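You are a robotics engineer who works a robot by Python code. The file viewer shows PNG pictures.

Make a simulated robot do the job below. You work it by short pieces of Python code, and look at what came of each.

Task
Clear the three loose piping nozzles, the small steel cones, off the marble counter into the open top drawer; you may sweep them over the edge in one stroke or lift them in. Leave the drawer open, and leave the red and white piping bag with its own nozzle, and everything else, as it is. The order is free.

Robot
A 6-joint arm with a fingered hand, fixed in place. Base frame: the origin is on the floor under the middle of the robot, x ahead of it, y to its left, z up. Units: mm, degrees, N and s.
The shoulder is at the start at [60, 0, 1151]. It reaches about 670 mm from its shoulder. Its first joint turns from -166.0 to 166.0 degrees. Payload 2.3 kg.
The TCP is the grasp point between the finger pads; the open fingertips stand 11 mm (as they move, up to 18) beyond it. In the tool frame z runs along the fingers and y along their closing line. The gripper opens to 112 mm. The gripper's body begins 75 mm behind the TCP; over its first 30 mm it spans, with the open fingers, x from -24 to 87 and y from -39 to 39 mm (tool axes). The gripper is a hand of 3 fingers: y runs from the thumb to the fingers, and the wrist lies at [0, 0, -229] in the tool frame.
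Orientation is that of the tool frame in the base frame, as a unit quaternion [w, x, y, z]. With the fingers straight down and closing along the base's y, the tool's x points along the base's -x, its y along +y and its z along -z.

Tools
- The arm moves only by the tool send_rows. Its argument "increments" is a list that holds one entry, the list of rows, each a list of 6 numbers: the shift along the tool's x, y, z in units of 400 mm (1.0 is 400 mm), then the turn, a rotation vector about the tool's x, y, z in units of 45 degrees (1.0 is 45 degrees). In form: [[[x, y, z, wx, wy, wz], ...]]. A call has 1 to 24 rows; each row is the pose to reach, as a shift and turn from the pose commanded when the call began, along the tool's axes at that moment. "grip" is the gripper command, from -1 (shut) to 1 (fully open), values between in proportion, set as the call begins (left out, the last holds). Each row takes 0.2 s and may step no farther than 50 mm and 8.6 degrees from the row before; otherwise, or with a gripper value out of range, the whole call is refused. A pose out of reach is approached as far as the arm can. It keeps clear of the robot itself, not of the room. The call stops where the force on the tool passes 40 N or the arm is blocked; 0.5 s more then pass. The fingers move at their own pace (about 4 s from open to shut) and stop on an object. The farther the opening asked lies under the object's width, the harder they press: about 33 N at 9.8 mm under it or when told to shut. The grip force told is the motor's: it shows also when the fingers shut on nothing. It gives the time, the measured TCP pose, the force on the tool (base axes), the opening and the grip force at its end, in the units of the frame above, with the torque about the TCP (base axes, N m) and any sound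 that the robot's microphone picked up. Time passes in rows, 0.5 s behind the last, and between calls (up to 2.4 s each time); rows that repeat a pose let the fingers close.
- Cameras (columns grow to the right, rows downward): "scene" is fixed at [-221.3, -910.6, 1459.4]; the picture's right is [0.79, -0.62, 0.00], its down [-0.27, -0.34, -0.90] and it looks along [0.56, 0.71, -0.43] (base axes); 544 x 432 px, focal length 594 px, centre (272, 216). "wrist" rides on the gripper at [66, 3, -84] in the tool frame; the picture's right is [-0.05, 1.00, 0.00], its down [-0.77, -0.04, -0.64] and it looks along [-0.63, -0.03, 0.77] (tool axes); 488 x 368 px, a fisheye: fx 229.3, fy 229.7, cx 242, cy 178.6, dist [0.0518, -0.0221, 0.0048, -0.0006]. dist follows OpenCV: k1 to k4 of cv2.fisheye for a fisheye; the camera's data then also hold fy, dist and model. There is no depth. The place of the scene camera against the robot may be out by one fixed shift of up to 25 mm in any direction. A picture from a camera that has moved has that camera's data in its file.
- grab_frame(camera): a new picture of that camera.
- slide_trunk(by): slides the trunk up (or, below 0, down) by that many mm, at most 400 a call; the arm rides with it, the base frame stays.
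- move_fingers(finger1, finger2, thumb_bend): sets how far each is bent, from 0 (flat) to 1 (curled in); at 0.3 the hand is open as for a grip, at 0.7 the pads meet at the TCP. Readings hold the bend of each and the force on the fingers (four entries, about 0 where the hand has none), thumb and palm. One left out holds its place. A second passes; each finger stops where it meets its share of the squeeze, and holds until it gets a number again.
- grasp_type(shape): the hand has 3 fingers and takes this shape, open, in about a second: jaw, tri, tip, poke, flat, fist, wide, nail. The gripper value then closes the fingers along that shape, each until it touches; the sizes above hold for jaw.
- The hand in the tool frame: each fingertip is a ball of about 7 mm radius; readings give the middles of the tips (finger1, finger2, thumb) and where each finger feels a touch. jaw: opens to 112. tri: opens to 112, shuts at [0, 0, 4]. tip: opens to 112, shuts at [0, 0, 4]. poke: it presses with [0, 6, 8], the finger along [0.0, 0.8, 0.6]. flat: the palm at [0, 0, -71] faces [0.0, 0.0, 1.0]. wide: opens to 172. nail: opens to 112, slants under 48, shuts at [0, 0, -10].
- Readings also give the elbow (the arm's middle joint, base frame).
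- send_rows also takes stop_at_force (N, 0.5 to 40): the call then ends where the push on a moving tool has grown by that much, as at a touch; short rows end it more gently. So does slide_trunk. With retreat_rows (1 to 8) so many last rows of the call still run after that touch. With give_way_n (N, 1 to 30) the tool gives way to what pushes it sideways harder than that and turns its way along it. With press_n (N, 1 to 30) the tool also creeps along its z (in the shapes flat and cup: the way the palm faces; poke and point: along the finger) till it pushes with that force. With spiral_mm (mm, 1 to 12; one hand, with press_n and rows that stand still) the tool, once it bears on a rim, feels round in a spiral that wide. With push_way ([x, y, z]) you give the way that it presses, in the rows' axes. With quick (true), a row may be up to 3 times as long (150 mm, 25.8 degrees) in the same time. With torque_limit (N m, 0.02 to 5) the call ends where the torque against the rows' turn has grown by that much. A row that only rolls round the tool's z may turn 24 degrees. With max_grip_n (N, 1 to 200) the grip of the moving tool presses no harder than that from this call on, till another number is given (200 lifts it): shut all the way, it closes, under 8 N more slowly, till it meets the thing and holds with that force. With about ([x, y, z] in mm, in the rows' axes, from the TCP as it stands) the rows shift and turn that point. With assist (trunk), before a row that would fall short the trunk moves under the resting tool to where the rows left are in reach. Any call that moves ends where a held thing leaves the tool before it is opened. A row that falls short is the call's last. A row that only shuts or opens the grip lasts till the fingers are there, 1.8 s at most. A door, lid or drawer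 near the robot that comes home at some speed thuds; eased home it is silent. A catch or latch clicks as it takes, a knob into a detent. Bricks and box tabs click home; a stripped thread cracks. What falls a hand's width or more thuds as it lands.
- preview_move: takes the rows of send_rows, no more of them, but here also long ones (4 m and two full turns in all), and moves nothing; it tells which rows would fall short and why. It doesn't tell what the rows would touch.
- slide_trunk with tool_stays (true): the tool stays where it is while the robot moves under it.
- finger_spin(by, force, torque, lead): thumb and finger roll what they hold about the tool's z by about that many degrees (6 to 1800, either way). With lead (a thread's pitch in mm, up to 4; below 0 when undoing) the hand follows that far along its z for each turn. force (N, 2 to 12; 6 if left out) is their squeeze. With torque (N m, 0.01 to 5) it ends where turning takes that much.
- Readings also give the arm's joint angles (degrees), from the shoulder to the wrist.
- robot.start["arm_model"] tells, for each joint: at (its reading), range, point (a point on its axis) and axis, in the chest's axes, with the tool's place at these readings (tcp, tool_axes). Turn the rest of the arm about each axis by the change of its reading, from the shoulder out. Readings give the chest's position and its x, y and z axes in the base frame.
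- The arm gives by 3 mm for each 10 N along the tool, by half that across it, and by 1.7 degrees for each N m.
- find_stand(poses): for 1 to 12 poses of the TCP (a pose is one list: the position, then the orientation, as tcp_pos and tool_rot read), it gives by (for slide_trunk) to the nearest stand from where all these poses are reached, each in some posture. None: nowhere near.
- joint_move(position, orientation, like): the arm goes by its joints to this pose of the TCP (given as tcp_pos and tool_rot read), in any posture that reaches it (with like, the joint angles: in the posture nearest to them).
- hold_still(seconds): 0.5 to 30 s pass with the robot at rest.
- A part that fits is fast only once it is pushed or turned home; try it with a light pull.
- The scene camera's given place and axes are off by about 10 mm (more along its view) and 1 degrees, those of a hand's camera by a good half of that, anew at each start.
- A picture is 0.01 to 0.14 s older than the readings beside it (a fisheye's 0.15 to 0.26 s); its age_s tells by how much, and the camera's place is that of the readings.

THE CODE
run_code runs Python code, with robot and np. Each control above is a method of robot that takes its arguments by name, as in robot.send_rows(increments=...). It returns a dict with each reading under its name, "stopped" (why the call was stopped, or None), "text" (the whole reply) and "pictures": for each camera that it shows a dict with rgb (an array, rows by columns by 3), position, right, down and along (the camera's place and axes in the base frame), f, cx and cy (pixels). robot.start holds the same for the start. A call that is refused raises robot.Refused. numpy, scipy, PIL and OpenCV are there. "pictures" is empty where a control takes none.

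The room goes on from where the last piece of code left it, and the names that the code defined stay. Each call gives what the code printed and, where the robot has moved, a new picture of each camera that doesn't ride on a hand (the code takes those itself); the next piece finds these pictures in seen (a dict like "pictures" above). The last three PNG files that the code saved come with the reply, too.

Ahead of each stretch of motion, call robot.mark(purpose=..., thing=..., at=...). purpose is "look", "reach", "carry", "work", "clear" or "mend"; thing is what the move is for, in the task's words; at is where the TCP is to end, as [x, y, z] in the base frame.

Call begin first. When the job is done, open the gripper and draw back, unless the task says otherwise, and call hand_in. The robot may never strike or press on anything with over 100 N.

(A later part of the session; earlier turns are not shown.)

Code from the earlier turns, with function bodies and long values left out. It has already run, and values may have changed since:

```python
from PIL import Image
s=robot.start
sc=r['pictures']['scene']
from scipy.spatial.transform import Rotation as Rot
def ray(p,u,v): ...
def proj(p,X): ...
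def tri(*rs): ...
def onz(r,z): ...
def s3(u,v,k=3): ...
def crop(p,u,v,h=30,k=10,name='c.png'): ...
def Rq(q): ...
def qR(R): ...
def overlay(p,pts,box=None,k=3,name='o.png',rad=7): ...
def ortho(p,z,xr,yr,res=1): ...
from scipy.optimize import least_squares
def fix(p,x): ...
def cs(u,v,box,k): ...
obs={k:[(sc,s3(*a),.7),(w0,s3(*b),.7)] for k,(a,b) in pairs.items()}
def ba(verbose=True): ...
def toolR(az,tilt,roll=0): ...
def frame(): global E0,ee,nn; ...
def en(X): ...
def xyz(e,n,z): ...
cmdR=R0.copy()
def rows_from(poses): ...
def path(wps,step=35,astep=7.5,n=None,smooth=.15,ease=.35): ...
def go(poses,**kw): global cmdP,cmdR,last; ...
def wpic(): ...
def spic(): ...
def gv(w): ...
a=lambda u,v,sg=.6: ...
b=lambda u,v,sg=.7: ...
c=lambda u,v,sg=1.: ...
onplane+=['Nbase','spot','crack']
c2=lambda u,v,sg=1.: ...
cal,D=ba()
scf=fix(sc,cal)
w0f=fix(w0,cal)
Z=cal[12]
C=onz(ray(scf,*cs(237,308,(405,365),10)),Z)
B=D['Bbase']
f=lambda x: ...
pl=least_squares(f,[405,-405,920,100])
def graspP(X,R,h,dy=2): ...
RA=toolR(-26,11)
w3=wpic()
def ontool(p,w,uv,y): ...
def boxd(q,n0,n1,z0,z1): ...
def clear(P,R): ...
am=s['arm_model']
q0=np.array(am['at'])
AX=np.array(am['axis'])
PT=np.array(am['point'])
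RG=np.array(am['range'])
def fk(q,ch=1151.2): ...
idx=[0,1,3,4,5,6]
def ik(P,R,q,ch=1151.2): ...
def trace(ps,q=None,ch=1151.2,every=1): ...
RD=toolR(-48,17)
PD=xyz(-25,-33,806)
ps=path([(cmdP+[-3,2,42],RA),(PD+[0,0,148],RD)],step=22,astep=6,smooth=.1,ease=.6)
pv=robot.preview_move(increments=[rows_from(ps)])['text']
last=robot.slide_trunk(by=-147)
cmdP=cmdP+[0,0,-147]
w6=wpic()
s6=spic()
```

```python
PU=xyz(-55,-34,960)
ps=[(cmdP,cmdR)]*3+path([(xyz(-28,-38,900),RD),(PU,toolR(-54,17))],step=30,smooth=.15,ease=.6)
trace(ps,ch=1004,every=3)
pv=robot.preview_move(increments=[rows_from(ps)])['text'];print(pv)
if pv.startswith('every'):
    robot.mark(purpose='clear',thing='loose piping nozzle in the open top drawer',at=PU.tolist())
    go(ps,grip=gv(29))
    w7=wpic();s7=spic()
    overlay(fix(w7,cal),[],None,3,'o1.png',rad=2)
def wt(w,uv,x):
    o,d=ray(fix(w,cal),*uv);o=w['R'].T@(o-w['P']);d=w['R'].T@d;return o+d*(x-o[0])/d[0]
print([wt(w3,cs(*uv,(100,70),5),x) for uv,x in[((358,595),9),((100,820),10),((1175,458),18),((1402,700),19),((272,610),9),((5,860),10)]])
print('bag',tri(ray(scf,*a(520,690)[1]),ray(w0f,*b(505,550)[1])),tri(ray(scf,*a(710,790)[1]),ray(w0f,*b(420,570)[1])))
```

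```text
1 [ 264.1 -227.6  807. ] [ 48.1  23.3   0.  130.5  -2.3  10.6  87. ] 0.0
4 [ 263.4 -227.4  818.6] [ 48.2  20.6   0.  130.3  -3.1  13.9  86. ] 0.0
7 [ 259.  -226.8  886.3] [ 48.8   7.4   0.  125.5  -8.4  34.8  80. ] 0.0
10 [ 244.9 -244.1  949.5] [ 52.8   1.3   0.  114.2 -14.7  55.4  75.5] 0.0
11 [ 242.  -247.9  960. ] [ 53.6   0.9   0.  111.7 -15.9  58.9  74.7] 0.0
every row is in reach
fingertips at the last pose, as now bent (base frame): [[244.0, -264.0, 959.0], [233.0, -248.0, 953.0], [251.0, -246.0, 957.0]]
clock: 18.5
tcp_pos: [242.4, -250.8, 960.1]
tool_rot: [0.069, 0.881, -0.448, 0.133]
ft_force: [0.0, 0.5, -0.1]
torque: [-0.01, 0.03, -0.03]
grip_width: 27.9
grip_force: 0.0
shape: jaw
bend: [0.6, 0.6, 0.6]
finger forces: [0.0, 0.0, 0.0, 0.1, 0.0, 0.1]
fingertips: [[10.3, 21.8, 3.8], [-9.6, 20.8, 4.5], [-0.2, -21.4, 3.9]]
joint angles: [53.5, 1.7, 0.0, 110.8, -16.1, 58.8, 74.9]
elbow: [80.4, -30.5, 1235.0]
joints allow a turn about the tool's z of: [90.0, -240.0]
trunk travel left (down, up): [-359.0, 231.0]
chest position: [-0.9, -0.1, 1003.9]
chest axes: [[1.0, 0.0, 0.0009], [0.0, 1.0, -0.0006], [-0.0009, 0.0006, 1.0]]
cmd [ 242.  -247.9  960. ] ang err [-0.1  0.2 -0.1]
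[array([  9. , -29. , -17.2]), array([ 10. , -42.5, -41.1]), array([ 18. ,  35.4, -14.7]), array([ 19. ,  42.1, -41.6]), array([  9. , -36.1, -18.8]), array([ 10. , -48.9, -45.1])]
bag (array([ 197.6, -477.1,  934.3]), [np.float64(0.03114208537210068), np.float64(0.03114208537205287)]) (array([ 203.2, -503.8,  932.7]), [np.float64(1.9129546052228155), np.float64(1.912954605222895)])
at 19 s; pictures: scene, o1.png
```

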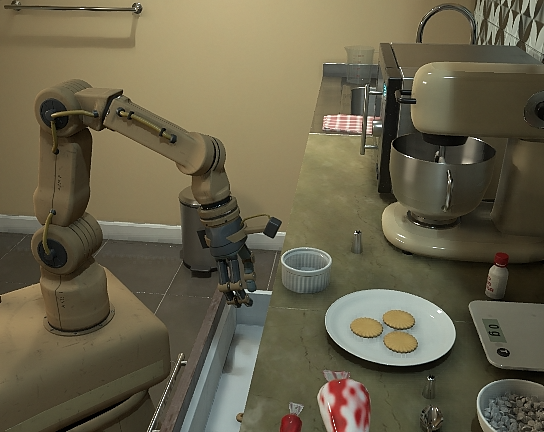

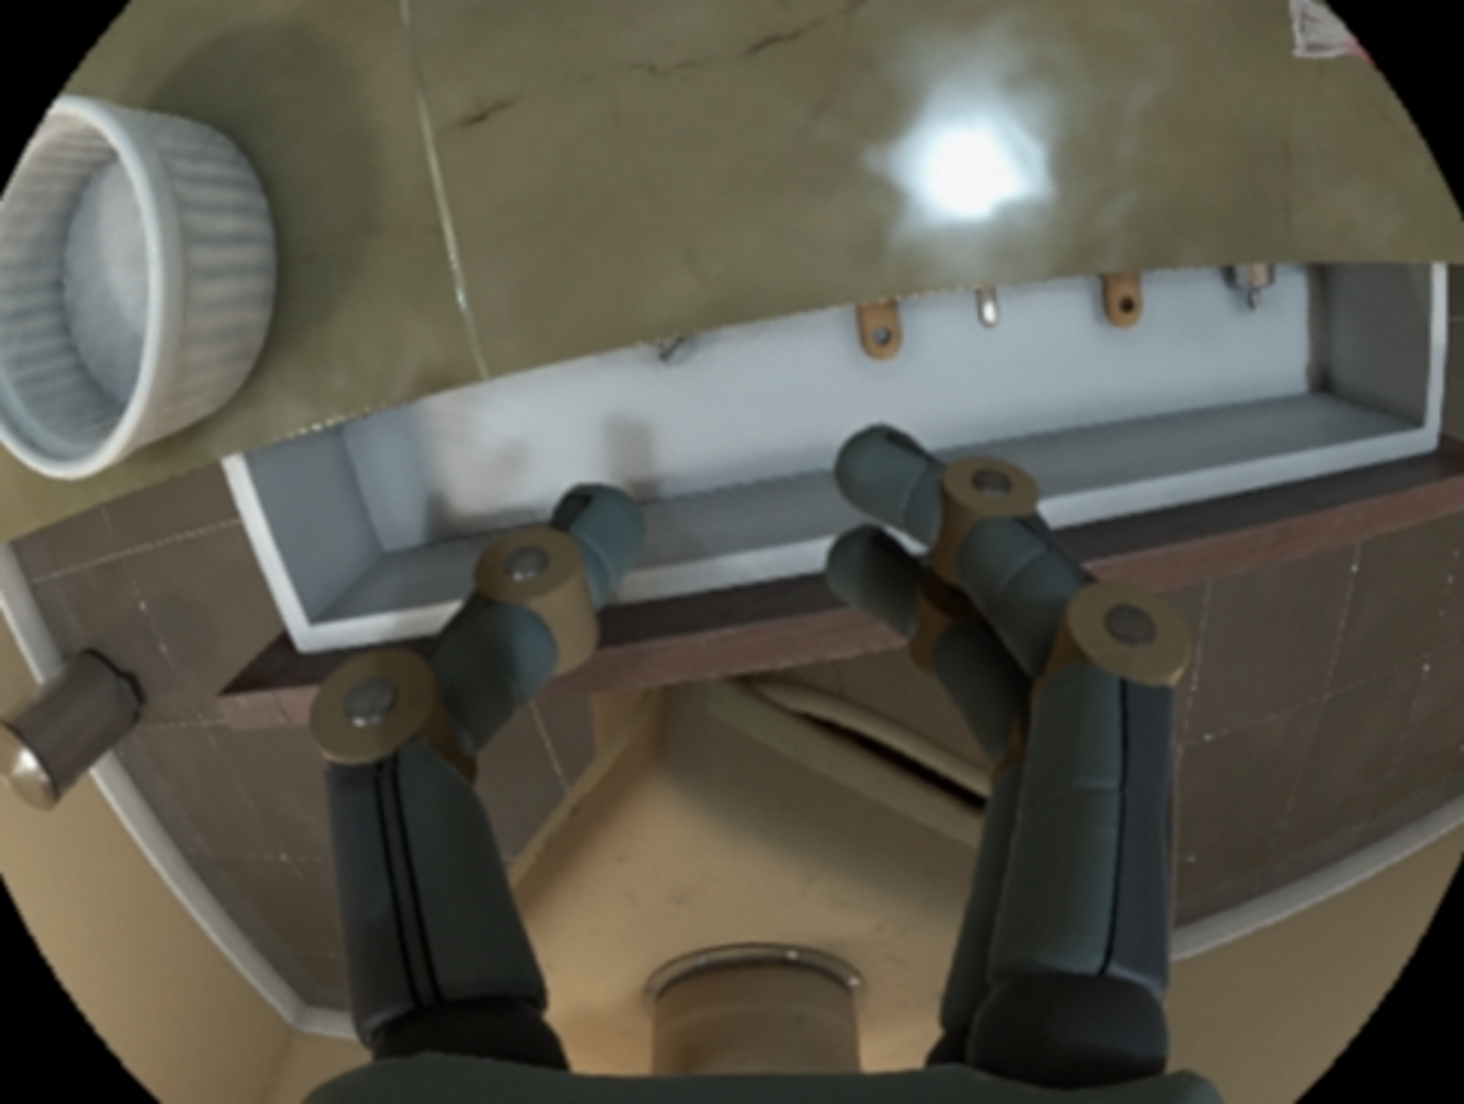

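```python
def spheres(w=28):
    S=[];ty=w/2+7;ky=22+ty*.4
    for x,sg in[(10,1),(-10,1),(0,-1)]:
        J=np.array([(x,sg*ty,4.5),(x,sg*ky,-15),(x,sg*42,-41),(x,sg*22,-78)],float)
        for i,(r_) in enumerate((7.3,8,9)):
            for t in np.linspace(0,1,5): S.append([*(J[i]*(1-t)+J[i+1]*t),r_])
        S+= [[*J[1],11.5],[*J[2],13]]
    S+=[[0,y,z,28] for y in(-12,12) for z in(-95,-115)]+[[-33,0,z,14] for z in(-97,-120)]+[[0,0,z,36] for z in(-150,-190,-229)]
    return np.array(S)
bagS=np.array([[252,-455,918,20],[236,-482,915,36],[215,-510,912,30],[185,-545,910,22],[150,-580,910,14]],float)
def clr2(P,R,w=28):
    S=spheres(w);X=P+S[:,:3]@R.T
    d=np.linalg.norm(X[:,:2]-pl.x[:2],axis=1)
    cp=min((np.hypot(d-r_,X[:,2]-z_)-S[:,3]).min() for r_,z_ in[(101,921),(90,916),(80,912),(70,908),(50,911)])
    cb=min((np.linalg.norm(X-b_[:3],axis=1)-S[:,3]-b_[3]).min() for b_ in bagS)
    return np.array([(X[:,2]-S[:,3]).min()-Z,cp,cb])
for az in(-62,-70,-78):
    for t in(48,50,52,54):
        R=toolR(az,t);P=graspP(C,R,18,1)
        print(az,t,clr2(P,R),ik(P,R,[61,60,0,45,-8,30,82],1004),ik(P+[-12,25,45],R,[61,60,0,45,-8,30,82],1004)[0][3])
```

```text
-62 48 [ 3.3 -0.  19.1] (array([61.9, 62.7,  0. , 37.5, -9.6, 36.8, 80.8]), np.float64(0.0001063407218970641)) 54.5005823483295
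-62 50 [ 3.1 -0.7 17.9] (array([61.9, 59.9,  0. , 44.8, -7.6, 29.3, 82.8]), np.float64(4.380063440543855e-06)) 59.47650178017602
-62 52 [ 2.8 -1.3 16.8] (array([61.9, 58. ,  0. , 50.4, -5.9, 22.7, 84.6]), np.float64(6.218350879963403e-05)) 63.8304255255726
-62 54 [ 2.6 -1.9 15.7] (array([61.9, 56.5,  0. , 55. , -4.5, 16.6, 86.2]), np.float64(0.00010079310851115284)) 67.70552044965693
-70 48 [ 3.3  0.8 17.9] (array([ 58.7,  64.5,   0. ,  33.7, -25.2,  40.8,  99.2]), np.float64(0.00015694500898532572)) 52.443123488187375
-70 50 [ 3.1  0.2 16.9] (array([ 58.5,  61.3,   0. ,  41.9, -27. ,  33.1, 105.4]), np.float64(0.00016590576753717975)) 57.56772859473588
-70 52 [ 2.8 -0.5 15.8] (array([ 58.4,  59.2,   0. ,  47.9, -30.5,  26.8, 112.4]), np.float64(0.0003023813903584032)) 62.01379544982612
-70 54 [ 2.6 -1.1 14.9] (array([ 58.3,  57.7,   0. ,  52.8, -36.4,  21.5, 121.2]), np.float64(0.000517761411102513)) 65.94791847730572
-78 48 [ 3.3  2.3 18.7] (array([ 55.6,  73.5,   0. ,  15.6, -37.2,  55.1, 106.5]), np.float64(1.1017344391461916)) 46.11654188674633
-78 50 [ 3.1  1.7 17.8] (array([ 55.4,  66.4,   0. ,  31.5, -40.1,  44. , 117. ]), np.float64(0.00018745064238561075)) 51.83761185834815
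-78 52 [ 2.8  1.  17. ] (array([ 55.1,  63.2,   0. ,  39.8, -44.7,  37.3, 125.8]), np.float64(0.00035284207351637763)) 56.6388271842907
-78 54 [ 2.6  0.4 16.1] (array([ 54.8,  61.2,   0. ,  45.6, -50.8,  32.5, 134.8]), np.float64(0.0005434992799888643)) 60.80039482103414
at 19 s; pictures: none, as the robot has not moved
```

```python
RC=toolR(-68,49.5,8);PC=graspP(C,RC,19,1);print(PC,clr2(PC,RC))
PH=PC+[-9,20,45]
ps=path([(PH+[-35,95,22],toolR(-64,40,5)),(PH,RC)],step=28,astep=6,smooth=.2,ease=.75)
print(len(ps),np.array([clr2(*p) for p in ps]).min(0));trace(ps,ch=1004,every=3)
pv=robot.preview_move(increments=[rows_from(ps+[(PC,RC)])])['text'];print(pv)
if pv.startswith('every'):
    robot.mark(purpose='reach',thing='loose piping nozzle beside the spoon',at=PC.tolist())
    go(ps)
    w8=wpic();s8=spic()
    overlay(fix(w8,cal),[C,C+[0,0,33]],None,3,'o1.png',rad=9)
    overlay(fix(s8,cal),w8['tips'],(330,270,510,432),6,'o2.png')
```

```text
[ 343.3 -530.2  921.9] [ 2.1  4.9 14.6]
15 [46.6 39.1 31.8]
1 [ 244.3 -254.5  961.1] [ 53.9   1.6   0.  110.8 -15.7  58.   75.2] 0.0
4 [ 259.3 -298.3  968.7] [ 55.8   7.    0.  104.5 -14.6  51.9  79.4] 0.0
7 [ 282.9 -367.4  980.5] [ 57.6  16.6   0.   93.1 -14.5  42.8  87.9] 0.0
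10 [ 308.5 -439.9  981.3] [ 58.6  30.1   0.   77.6 -17.5  35.1  98.8] 0.0
13 [ 328.  -493.1  970.9] [ 59.   43.9   0.   60.5 -21.3  33.3 105.9] 0.0
15 [ 334.3 -510.2  966.9] [ 59.   49.4   0.   52.6 -22.6  34.3 107.2] 0.0
every row is in reach
fingertips at the last pose, as now bent (base frame): [[328.0, -548.0, 924.0], [326.0, -536.0, 909.0], [368.0, -529.0, 921.0]]
clock: 21.9
tcp_pos: [336.4, -512.5, 966.0]
tool_rot: [0.21, 0.715, -0.56, 0.363]
ft_force: [0.3, 0.0, 0.4]
torque: [0.01, -0.03, 0.04]
grip_width: 27.9
grip_force: 0.1
shape: jaw
bend: [0.6, 0.6, 0.6]
finger forces: [0.0, 0.0, 0.1, 0.0, 0.0, 0.1]
fingertips: [[10.3, 21.8, 3.8], [-9.6, 20.8, 4.5], [-0.2, -21.4, 3.9]]
joint angles: [58.8, 51.0, 0.0, 49.6, -23.3, 36.0, 106.9]
elbow: [160.4, -168.5, 1126.3]
joints allow a turn about the tool's z of: [60.0, -280.0]
trunk travel left (down, up): [-359.0, 231.0]
chest position: [-0.4, -0.2, 1004.1]
chest axes: [[1.0, 0.0, 0.0006], [0.0, 1.0, 0.0002], [-0.0006, -0.0002, 1.0]]
cmd [ 334.3 -510.2  966.9] ang err [-0.1  0.1  0.1]
at 22 s; pictures: scene, o1.png, o2.png
```

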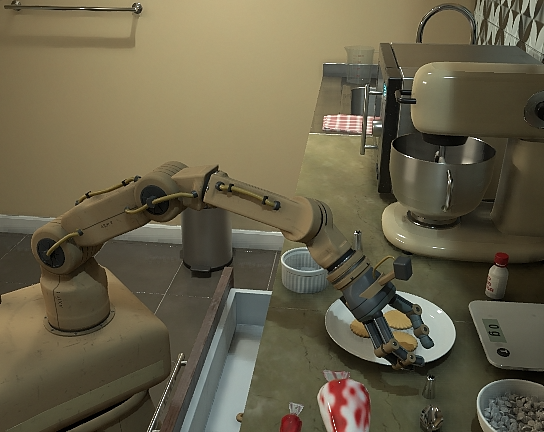

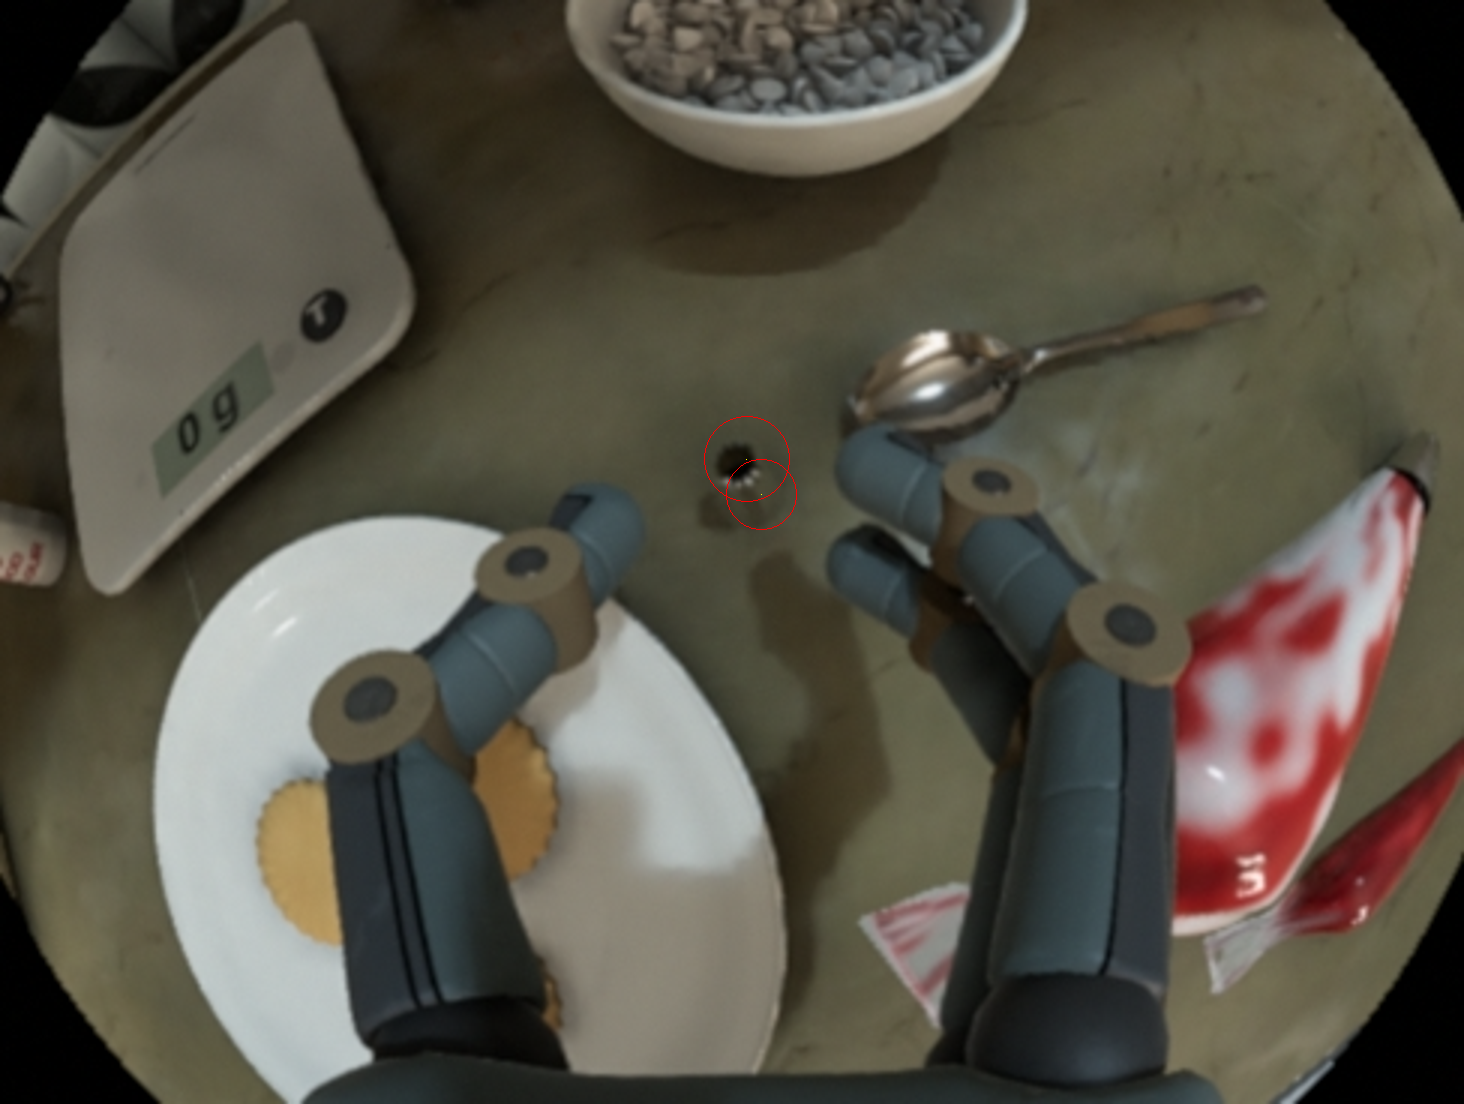

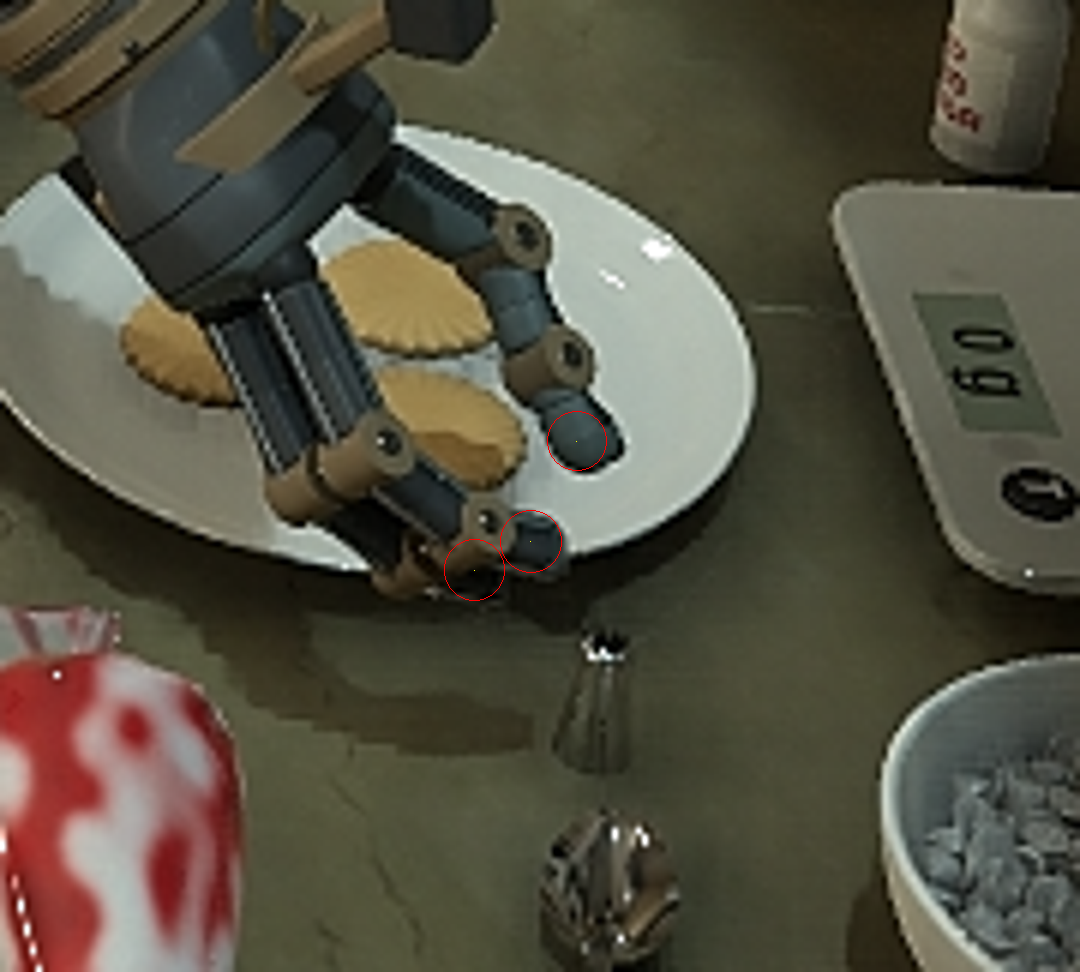

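```python
d8=lambda u,v,sg=.7:(sc,cs(u,v,(330,270),6),sg)
obs['Ctip']=[d8(605,645),(w8,s3(737,464),1.)]
obs['Cbase']=[(sc,cs(237,308,(405,365),10),.7)]
obs['tare']=[d8(1040,494),(w8,s3(323,315),1.)]
obs['pt1'].append((w8,s3(941,1025),3))
obs['rt1'].append((w8,s3(1215,993),1.5))
onplane+=['Cbase']
cal,D=ba(False);scf=fix(sc,cal);print(cal,D['Ctip'],D['Cbase'],D['Bbase'],D['Btip'],D['tare'])
for n in('Ctip','Cbase','tare','rt1'): print(n,[proj(fix(p,cal),D[n])-uv for p,uv,_ in obs[n]])
w8f=fix(w8,cal)
sp=np.array([onz(ray(w8f,*s3(*uv)),907) for uv in[(848,405),(865,425),(900,436),(940,440),(990,420),(875,360)]]);print(sp)
C=D['Cbase'];PC=graspP(C,RC,19,1);S=spheres();X=PC+S[:,:3]@RC.T
print(PC,clr2(PC,RC),[round((np.linalg.norm(X-p,axis=1)-S[:,3]).min(),1) for p in sp])
overlay(w8f,[C,D['Ctip']],(215,125,305,190),12,'o1.png',rad=9)
```

```text
[  6.4  15.8   2.3   0.1  -0.9   0.2   2.   -1.2  -0.1   0.2   0.1  -0.3
 900.6] [ 345.9 -532.9  931.3] [ 345.9 -533.   900.5] [ 566.1 -179.5  900.7] [ 566.1 -179.5  941.9] [ 485.3 -554.9  921.9]
Ctip [array([0.3, 0.1]), array([ 0.1, -0.1])]
Cbase [array([-0.3, -0.3])]
tare [array([ 0.3, -0.4]), array([0.5, 0.3])]
rt1 [array([ 0.5, -0.1]), array([ 0.5, -0.4]), array([0.4, 0.2]), array([-0.3,  0.1])]
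[[ 327.1 -560.2  907. ]
 [ 321.8 -556.   907. ]
 [ 312.6 -555.2  907. ]
 [ 302.5 -556.7  907. ]
 [ 290.9 -565.1  907. ]
 [ 322.9 -574.1  907. ]]
[ 345.4 -528.9  921.9] [ 2.1  4.  16. ] [np.float64(16.1), np.float64(14.3), np.float64(18.1), np.float64(25.6), np.float64(36.9), np.float64(27.2)]
at 22 s; pictures: o1.png
```

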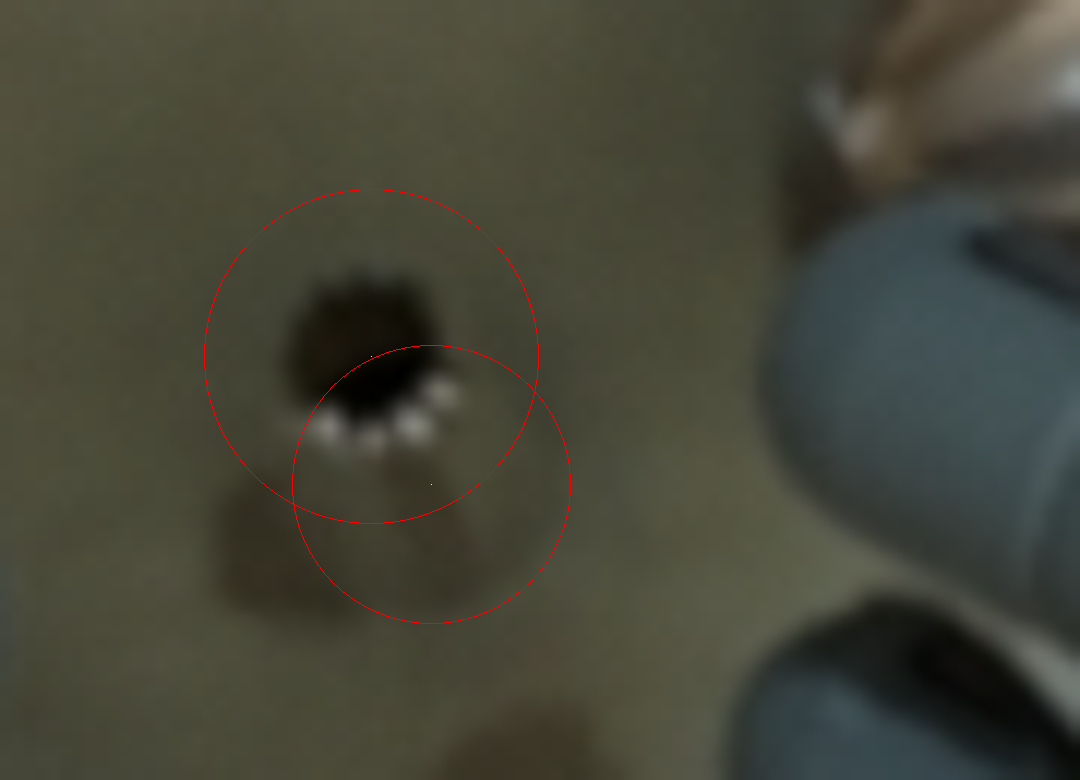

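```python
err=np.array(last['tcp_pos'])-cmdP
T=PC-err+[0,0,1]
go(path([(T,RC)],n=6,ease=.8))
w9=wpic();s9=spic()
print('target',PC,'cone in tool',[w9['R'].T@(C+[0,0,h]-w9['P']) for h in(10,18,26)],w9['tips'])
overlay(fix(w9,cal),[C,D['Ctip']],(130,90,370,270),6,'o1.png',rad=9)
overlay(fix(s9,cal),w9['tips'],(360,320,480,432),8,'o2.png')
```

```text
clock: 23.9
tcp_pos: [344.4, -530.1, 923.0]
tool_rot: [0.211, 0.715, -0.56, 0.363]
ft_force: [0.1, -0.4, -0.2]
torque: [-0.03, 0.02, -0.02]
grip_width: 27.9
grip_force: 0.1
shape: jaw
bend: [0.6, 0.6, 0.6]
finger forces: [0.1, 0.1, 0.0, 0.0, 0.1, 0.0]
fingertips: [[10.3, 21.8, 3.8], [-9.6, 20.8, 4.5], [-0.2, -21.4, 3.9]]
joint angles: [59.0, 62.0, 0.0, 39.6, -23.1, 34.7, 107.4]
elbow: [171.2, -186.5, 1084.5]
joints allow a turn about the tool's z of: [60.0, -280.0]
trunk travel left (down, up): [-359.0, 231.0]
chest position: [-0.4, -0.2, 1004.1]
chest axes: [[1.0, 0.0, 0.0006], [0.0, 1.0, 0.0002], [-0.0006, -0.0002, 1.0]]
cmd [ 343.3 -526.6  923.9] ang err [-0.2  0.1  0.1]
target [ 345.4 -528.9  921.9] cone in tool [array([-7.4,  0.7, 10.5]), array([-1.3, -0.2,  5.4]), array([ 4.7, -1. ,  0.2])] [array([ 325.8, -545.7,  926. ]), array([ 324.8, -533. ,  910.7]), array([ 365.9, -526.6,  922.6])]
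at 24 s; pictures: scene, o1.png, o2.png
```

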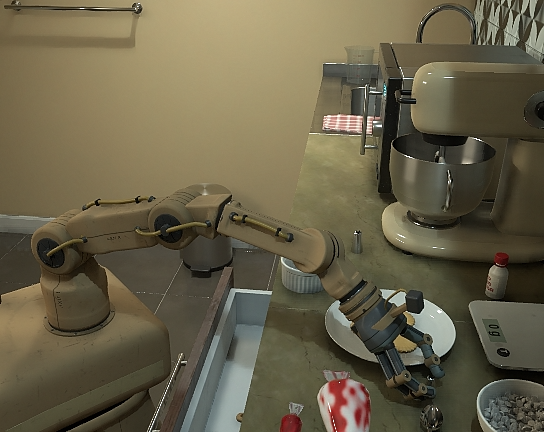

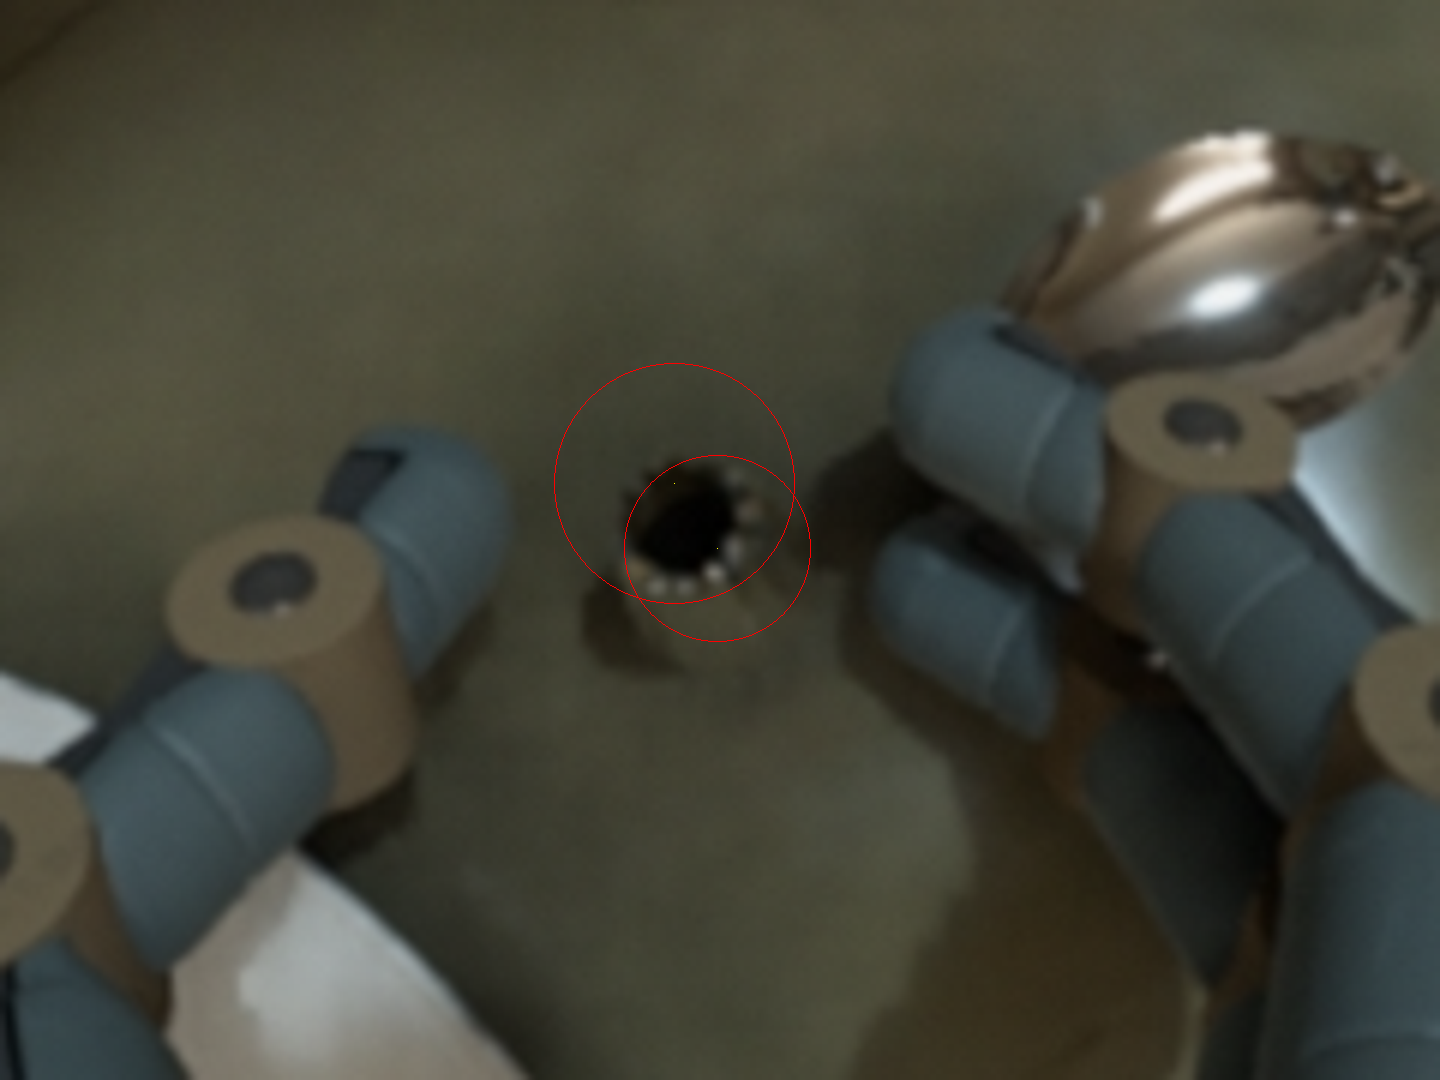

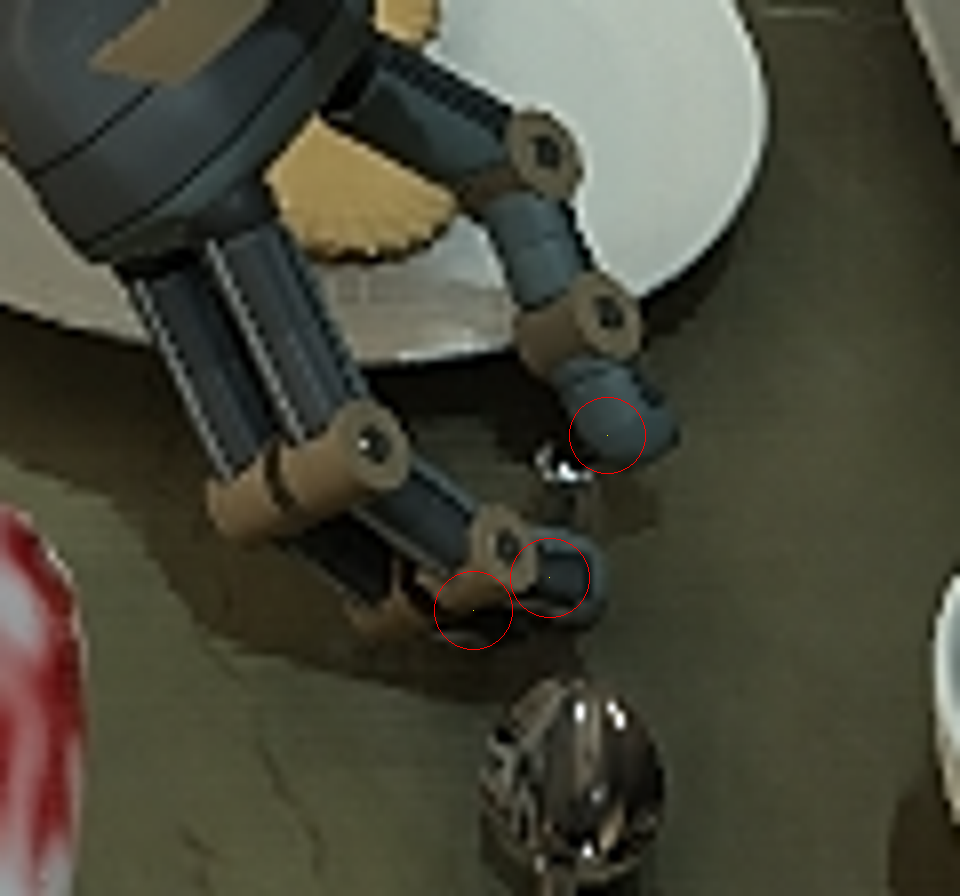

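```python
go([(cmdP+np.array([-0.3,3.3,-1.2]),RC)],grip=gv(22))
w10=wpic();s10=spic()
print('cone in tool',[w10['R'].T@(C+[0,0,h]-w10['P']) for h in(10,18,26)],w10['tips'])
overlay(fix(w10,cal),[C,D['Ctip']],(130,90,370,270),6,'o1.png',rad=9)
```

```text
clock: 24.5
tcp_pos: [344.2, -525.6, 922.3]
tool_rot: [0.211, 0.715, -0.56, 0.363]
ft_force: [0.6, 0.4, 0.0]
torque: [0.0, 0.0, -0.01]
grip_width: 22.8
grip_force: 0.1
shape: jaw
bend: [0.62, 0.63, 0.62]
finger forces: [0.1, 0.0, 0.1, 0.1, 0.0, 0.0]
fingertips: [[10.2, 18.3, 4.5], [-9.6, 17.1, 3.0], [-0.3, -16.5, 3.4]]
joint angles: [58.8, 60.3, 0.0, 43.3, -23.7, 32.5, 109.4]
elbow: [173.3, -180.7, 1089.1]
joints allow a turn about the tool's z of: [60.0, -280.0]
trunk travel left (down, up): [-359.0, 231.0]
chest position: [-0.4, -0.2, 1004.1]
chest axes: [[1.0, 0.0, 0.0006], [0.0, 1.0, 0.0002], [-0.0006, -0.0002, 1.0]]
cmd [ 343.  -523.3  922.7] ang err [-0.2  0.1  0.1]
cone in tool [array([-3.9,  1.7, 13.3]), array([2.1, 0.8, 8.1]), array([ 8.2, -0. ,  3. ])] [array([ 329.2, -540.6,  925.2]), array([ 327.7, -526.4,  911.3]), array([ 360.9, -523.1,  921.6])]
at 24 s; pictures: scene, o1.png
```

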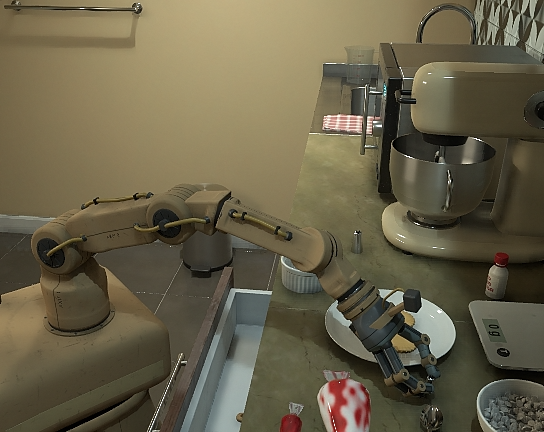

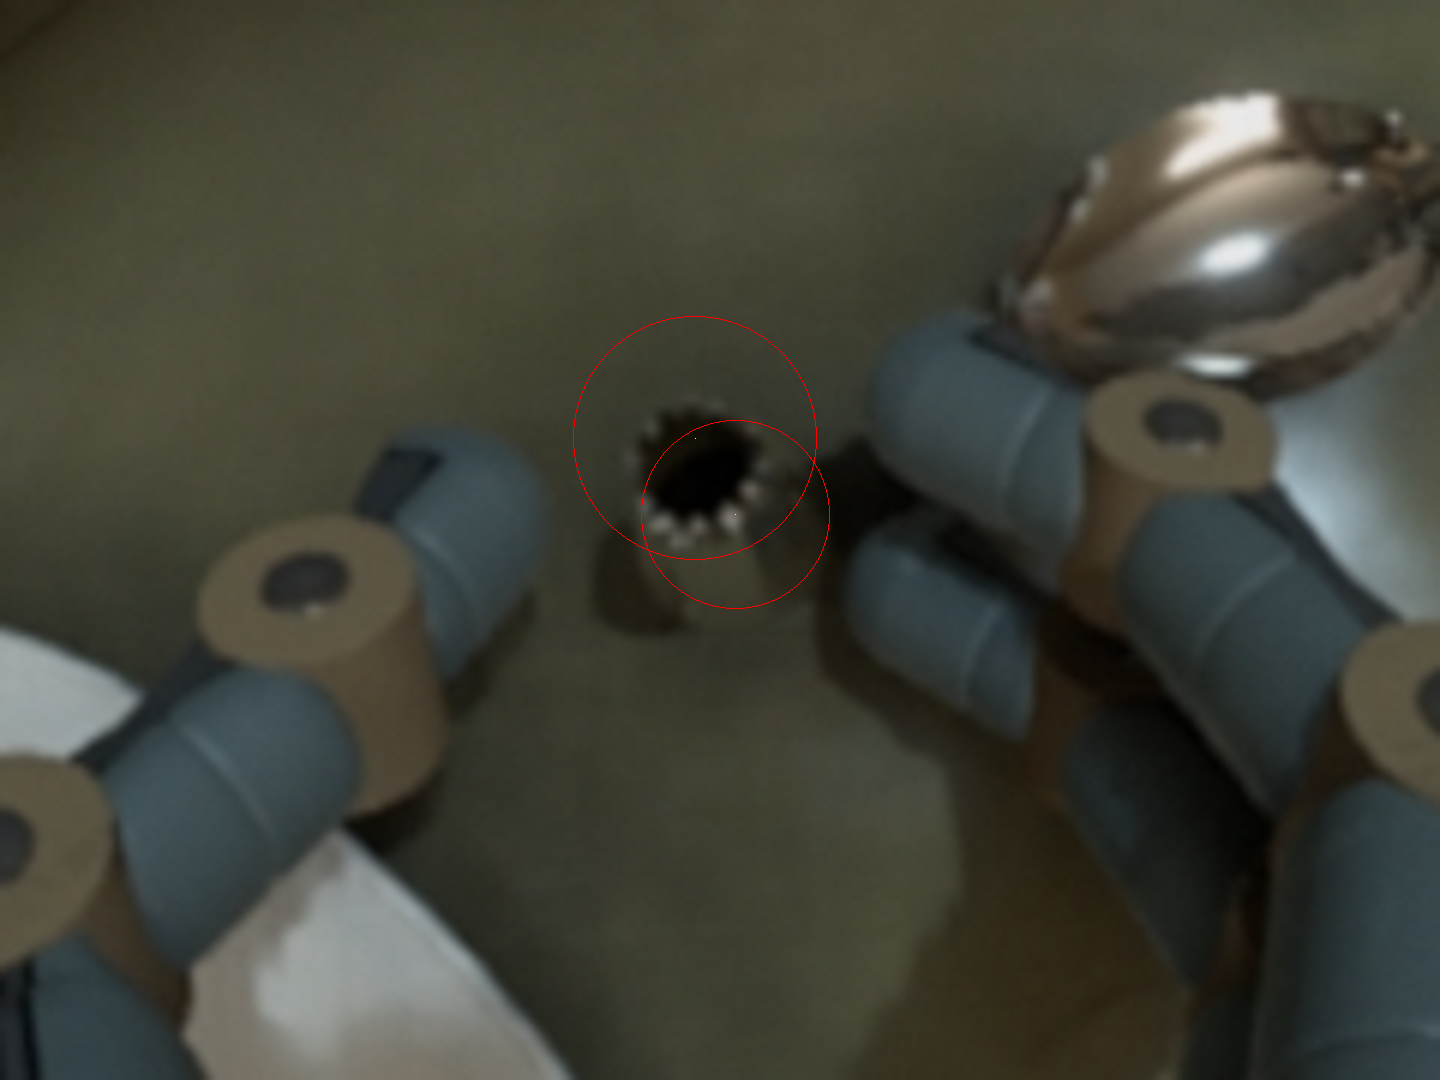

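```python
go([(cmdP,RC)]*4,grip=-1,max_grip_n=6)
w11=wpic()
overlay(fix(w11,cal),[],(130,90,370,270),6,'o1.png',rad=9)
```

```text
clock: 26.4
tcp_pos: [344.0, -525.4, 922.4]
tool_rot: [0.21, 0.714, -0.56, 0.363]
ft_force: [-0.2, 0.6, -0.1]
mean force: [0.05, -0.01, 0.28]
torque: [-0.01, 0.0, 0.01]
grip_width: 4.6
grip_force: 6.4
shape: jaw
bend: [0.68, 0.7, 0.68]
finger forces: [2.9, 2.0, 0.0, 0.0, 4.6, 0.0]
fingertips: [[9.7, 9.0, 5.0], [-10.1, 7.3, 3.5], [0.1, -9.1, 3.2]]
touch: [[9.0, 3.3, 5.1], [-6.3, 5.8, 12.4], [2.3, -4.8, 5.1]]
joint angles: [58.8, 60.3, 0.0, 43.3, -23.7, 32.6, 109.4]
elbow: [173.3, -180.7, 1089.1]
joints allow a turn about the tool's z of: [60.0, -280.0]
trunk travel left (down, up): [-359.0, 231.0]
chest position: [-0.5, 0.0, 1004.1]
chest axes: [[1.0, 0.0, 0.0007], [0.0, 1.0, 0.0], [-0.0007, 0.0, 1.0]]
cmd [ 343.  -523.3  922.7] ang err [-0.1  0.1  0.2]
at 26 s; pictures: scene, o1.png
```

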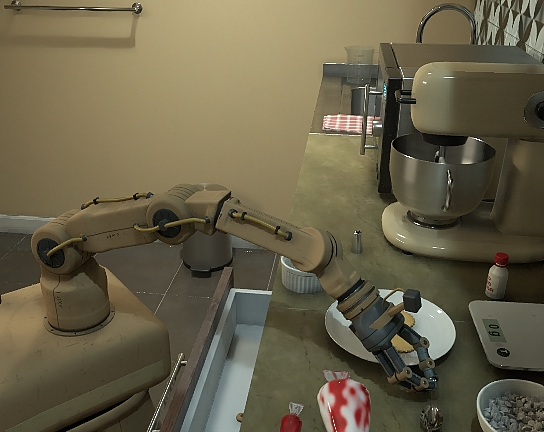

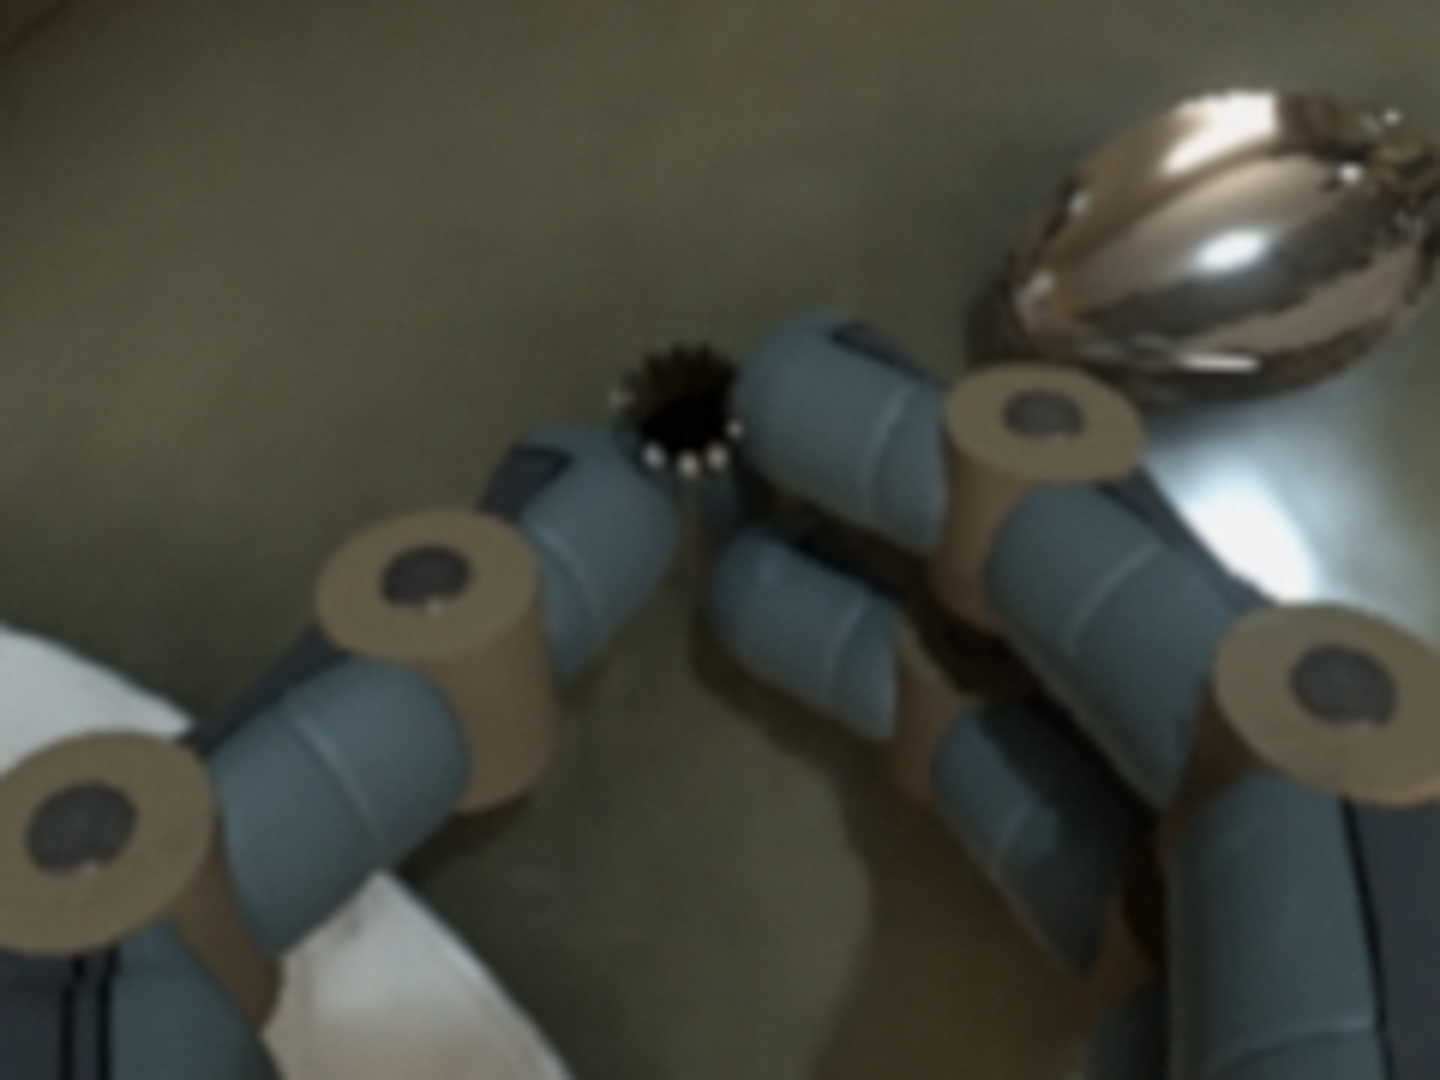

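```python
last=robot.hold_still(seconds=0.7);print(last['text'])
w12=wpic();s12=spic()
im=Image.new('RGB',(1440,720));im.paste(overlay(w11,[],(215,135,275,195),12,None),(0,0));im.paste(overlay(w12,[],(215,135,275,195),12,None),(720,0));im.save('o1.png')
overlay(s12,[],(395,355,465,425),14,'o2.png')
```

```text
clock: 27.1
tcp_pos: [344.0, -525.4, 922.4]
tool_rot: [0.211, 0.715, -0.56, 0.363]
ft_force: [-0.1, 0.6, 0.0]
mean force: [-0.13, 0.4, 0.68]
torque: [0.02, -0.01, 0.01]
grip_width: 4.6
grip_force: 6.2
shape: jaw
bend: [0.68, 0.7, 0.68]
finger forces: [2.9, 2.0, 0.0, 0.0, 4.5, 0.0]
fingertips: [[9.7, 9.0, 5.0], [-10.1, 7.3, 3.5], [0.1, -9.1, 3.2]]
touch: [[8.9, 4.6, 4.6], [-6.5, 6.2, 12.1], [1.6, -4.7, 5.4]]
joint angles: [58.8, 60.3, 0.0, 43.3, -23.7, 32.6, 109.4]
elbow: [173.3, -180.7, 1089.1]
trunk travel left (down, up): [-359.0, 231.0]
chest position: [-0.5, 0.0, 1004.1]
chest axes: [[1.0, 0.0, 0.0007], [0.0, 1.0, 0.0], [-0.0007, 0.0, 1.0]]
at 27 s; pictures: scene, o1.png, o2.png
```

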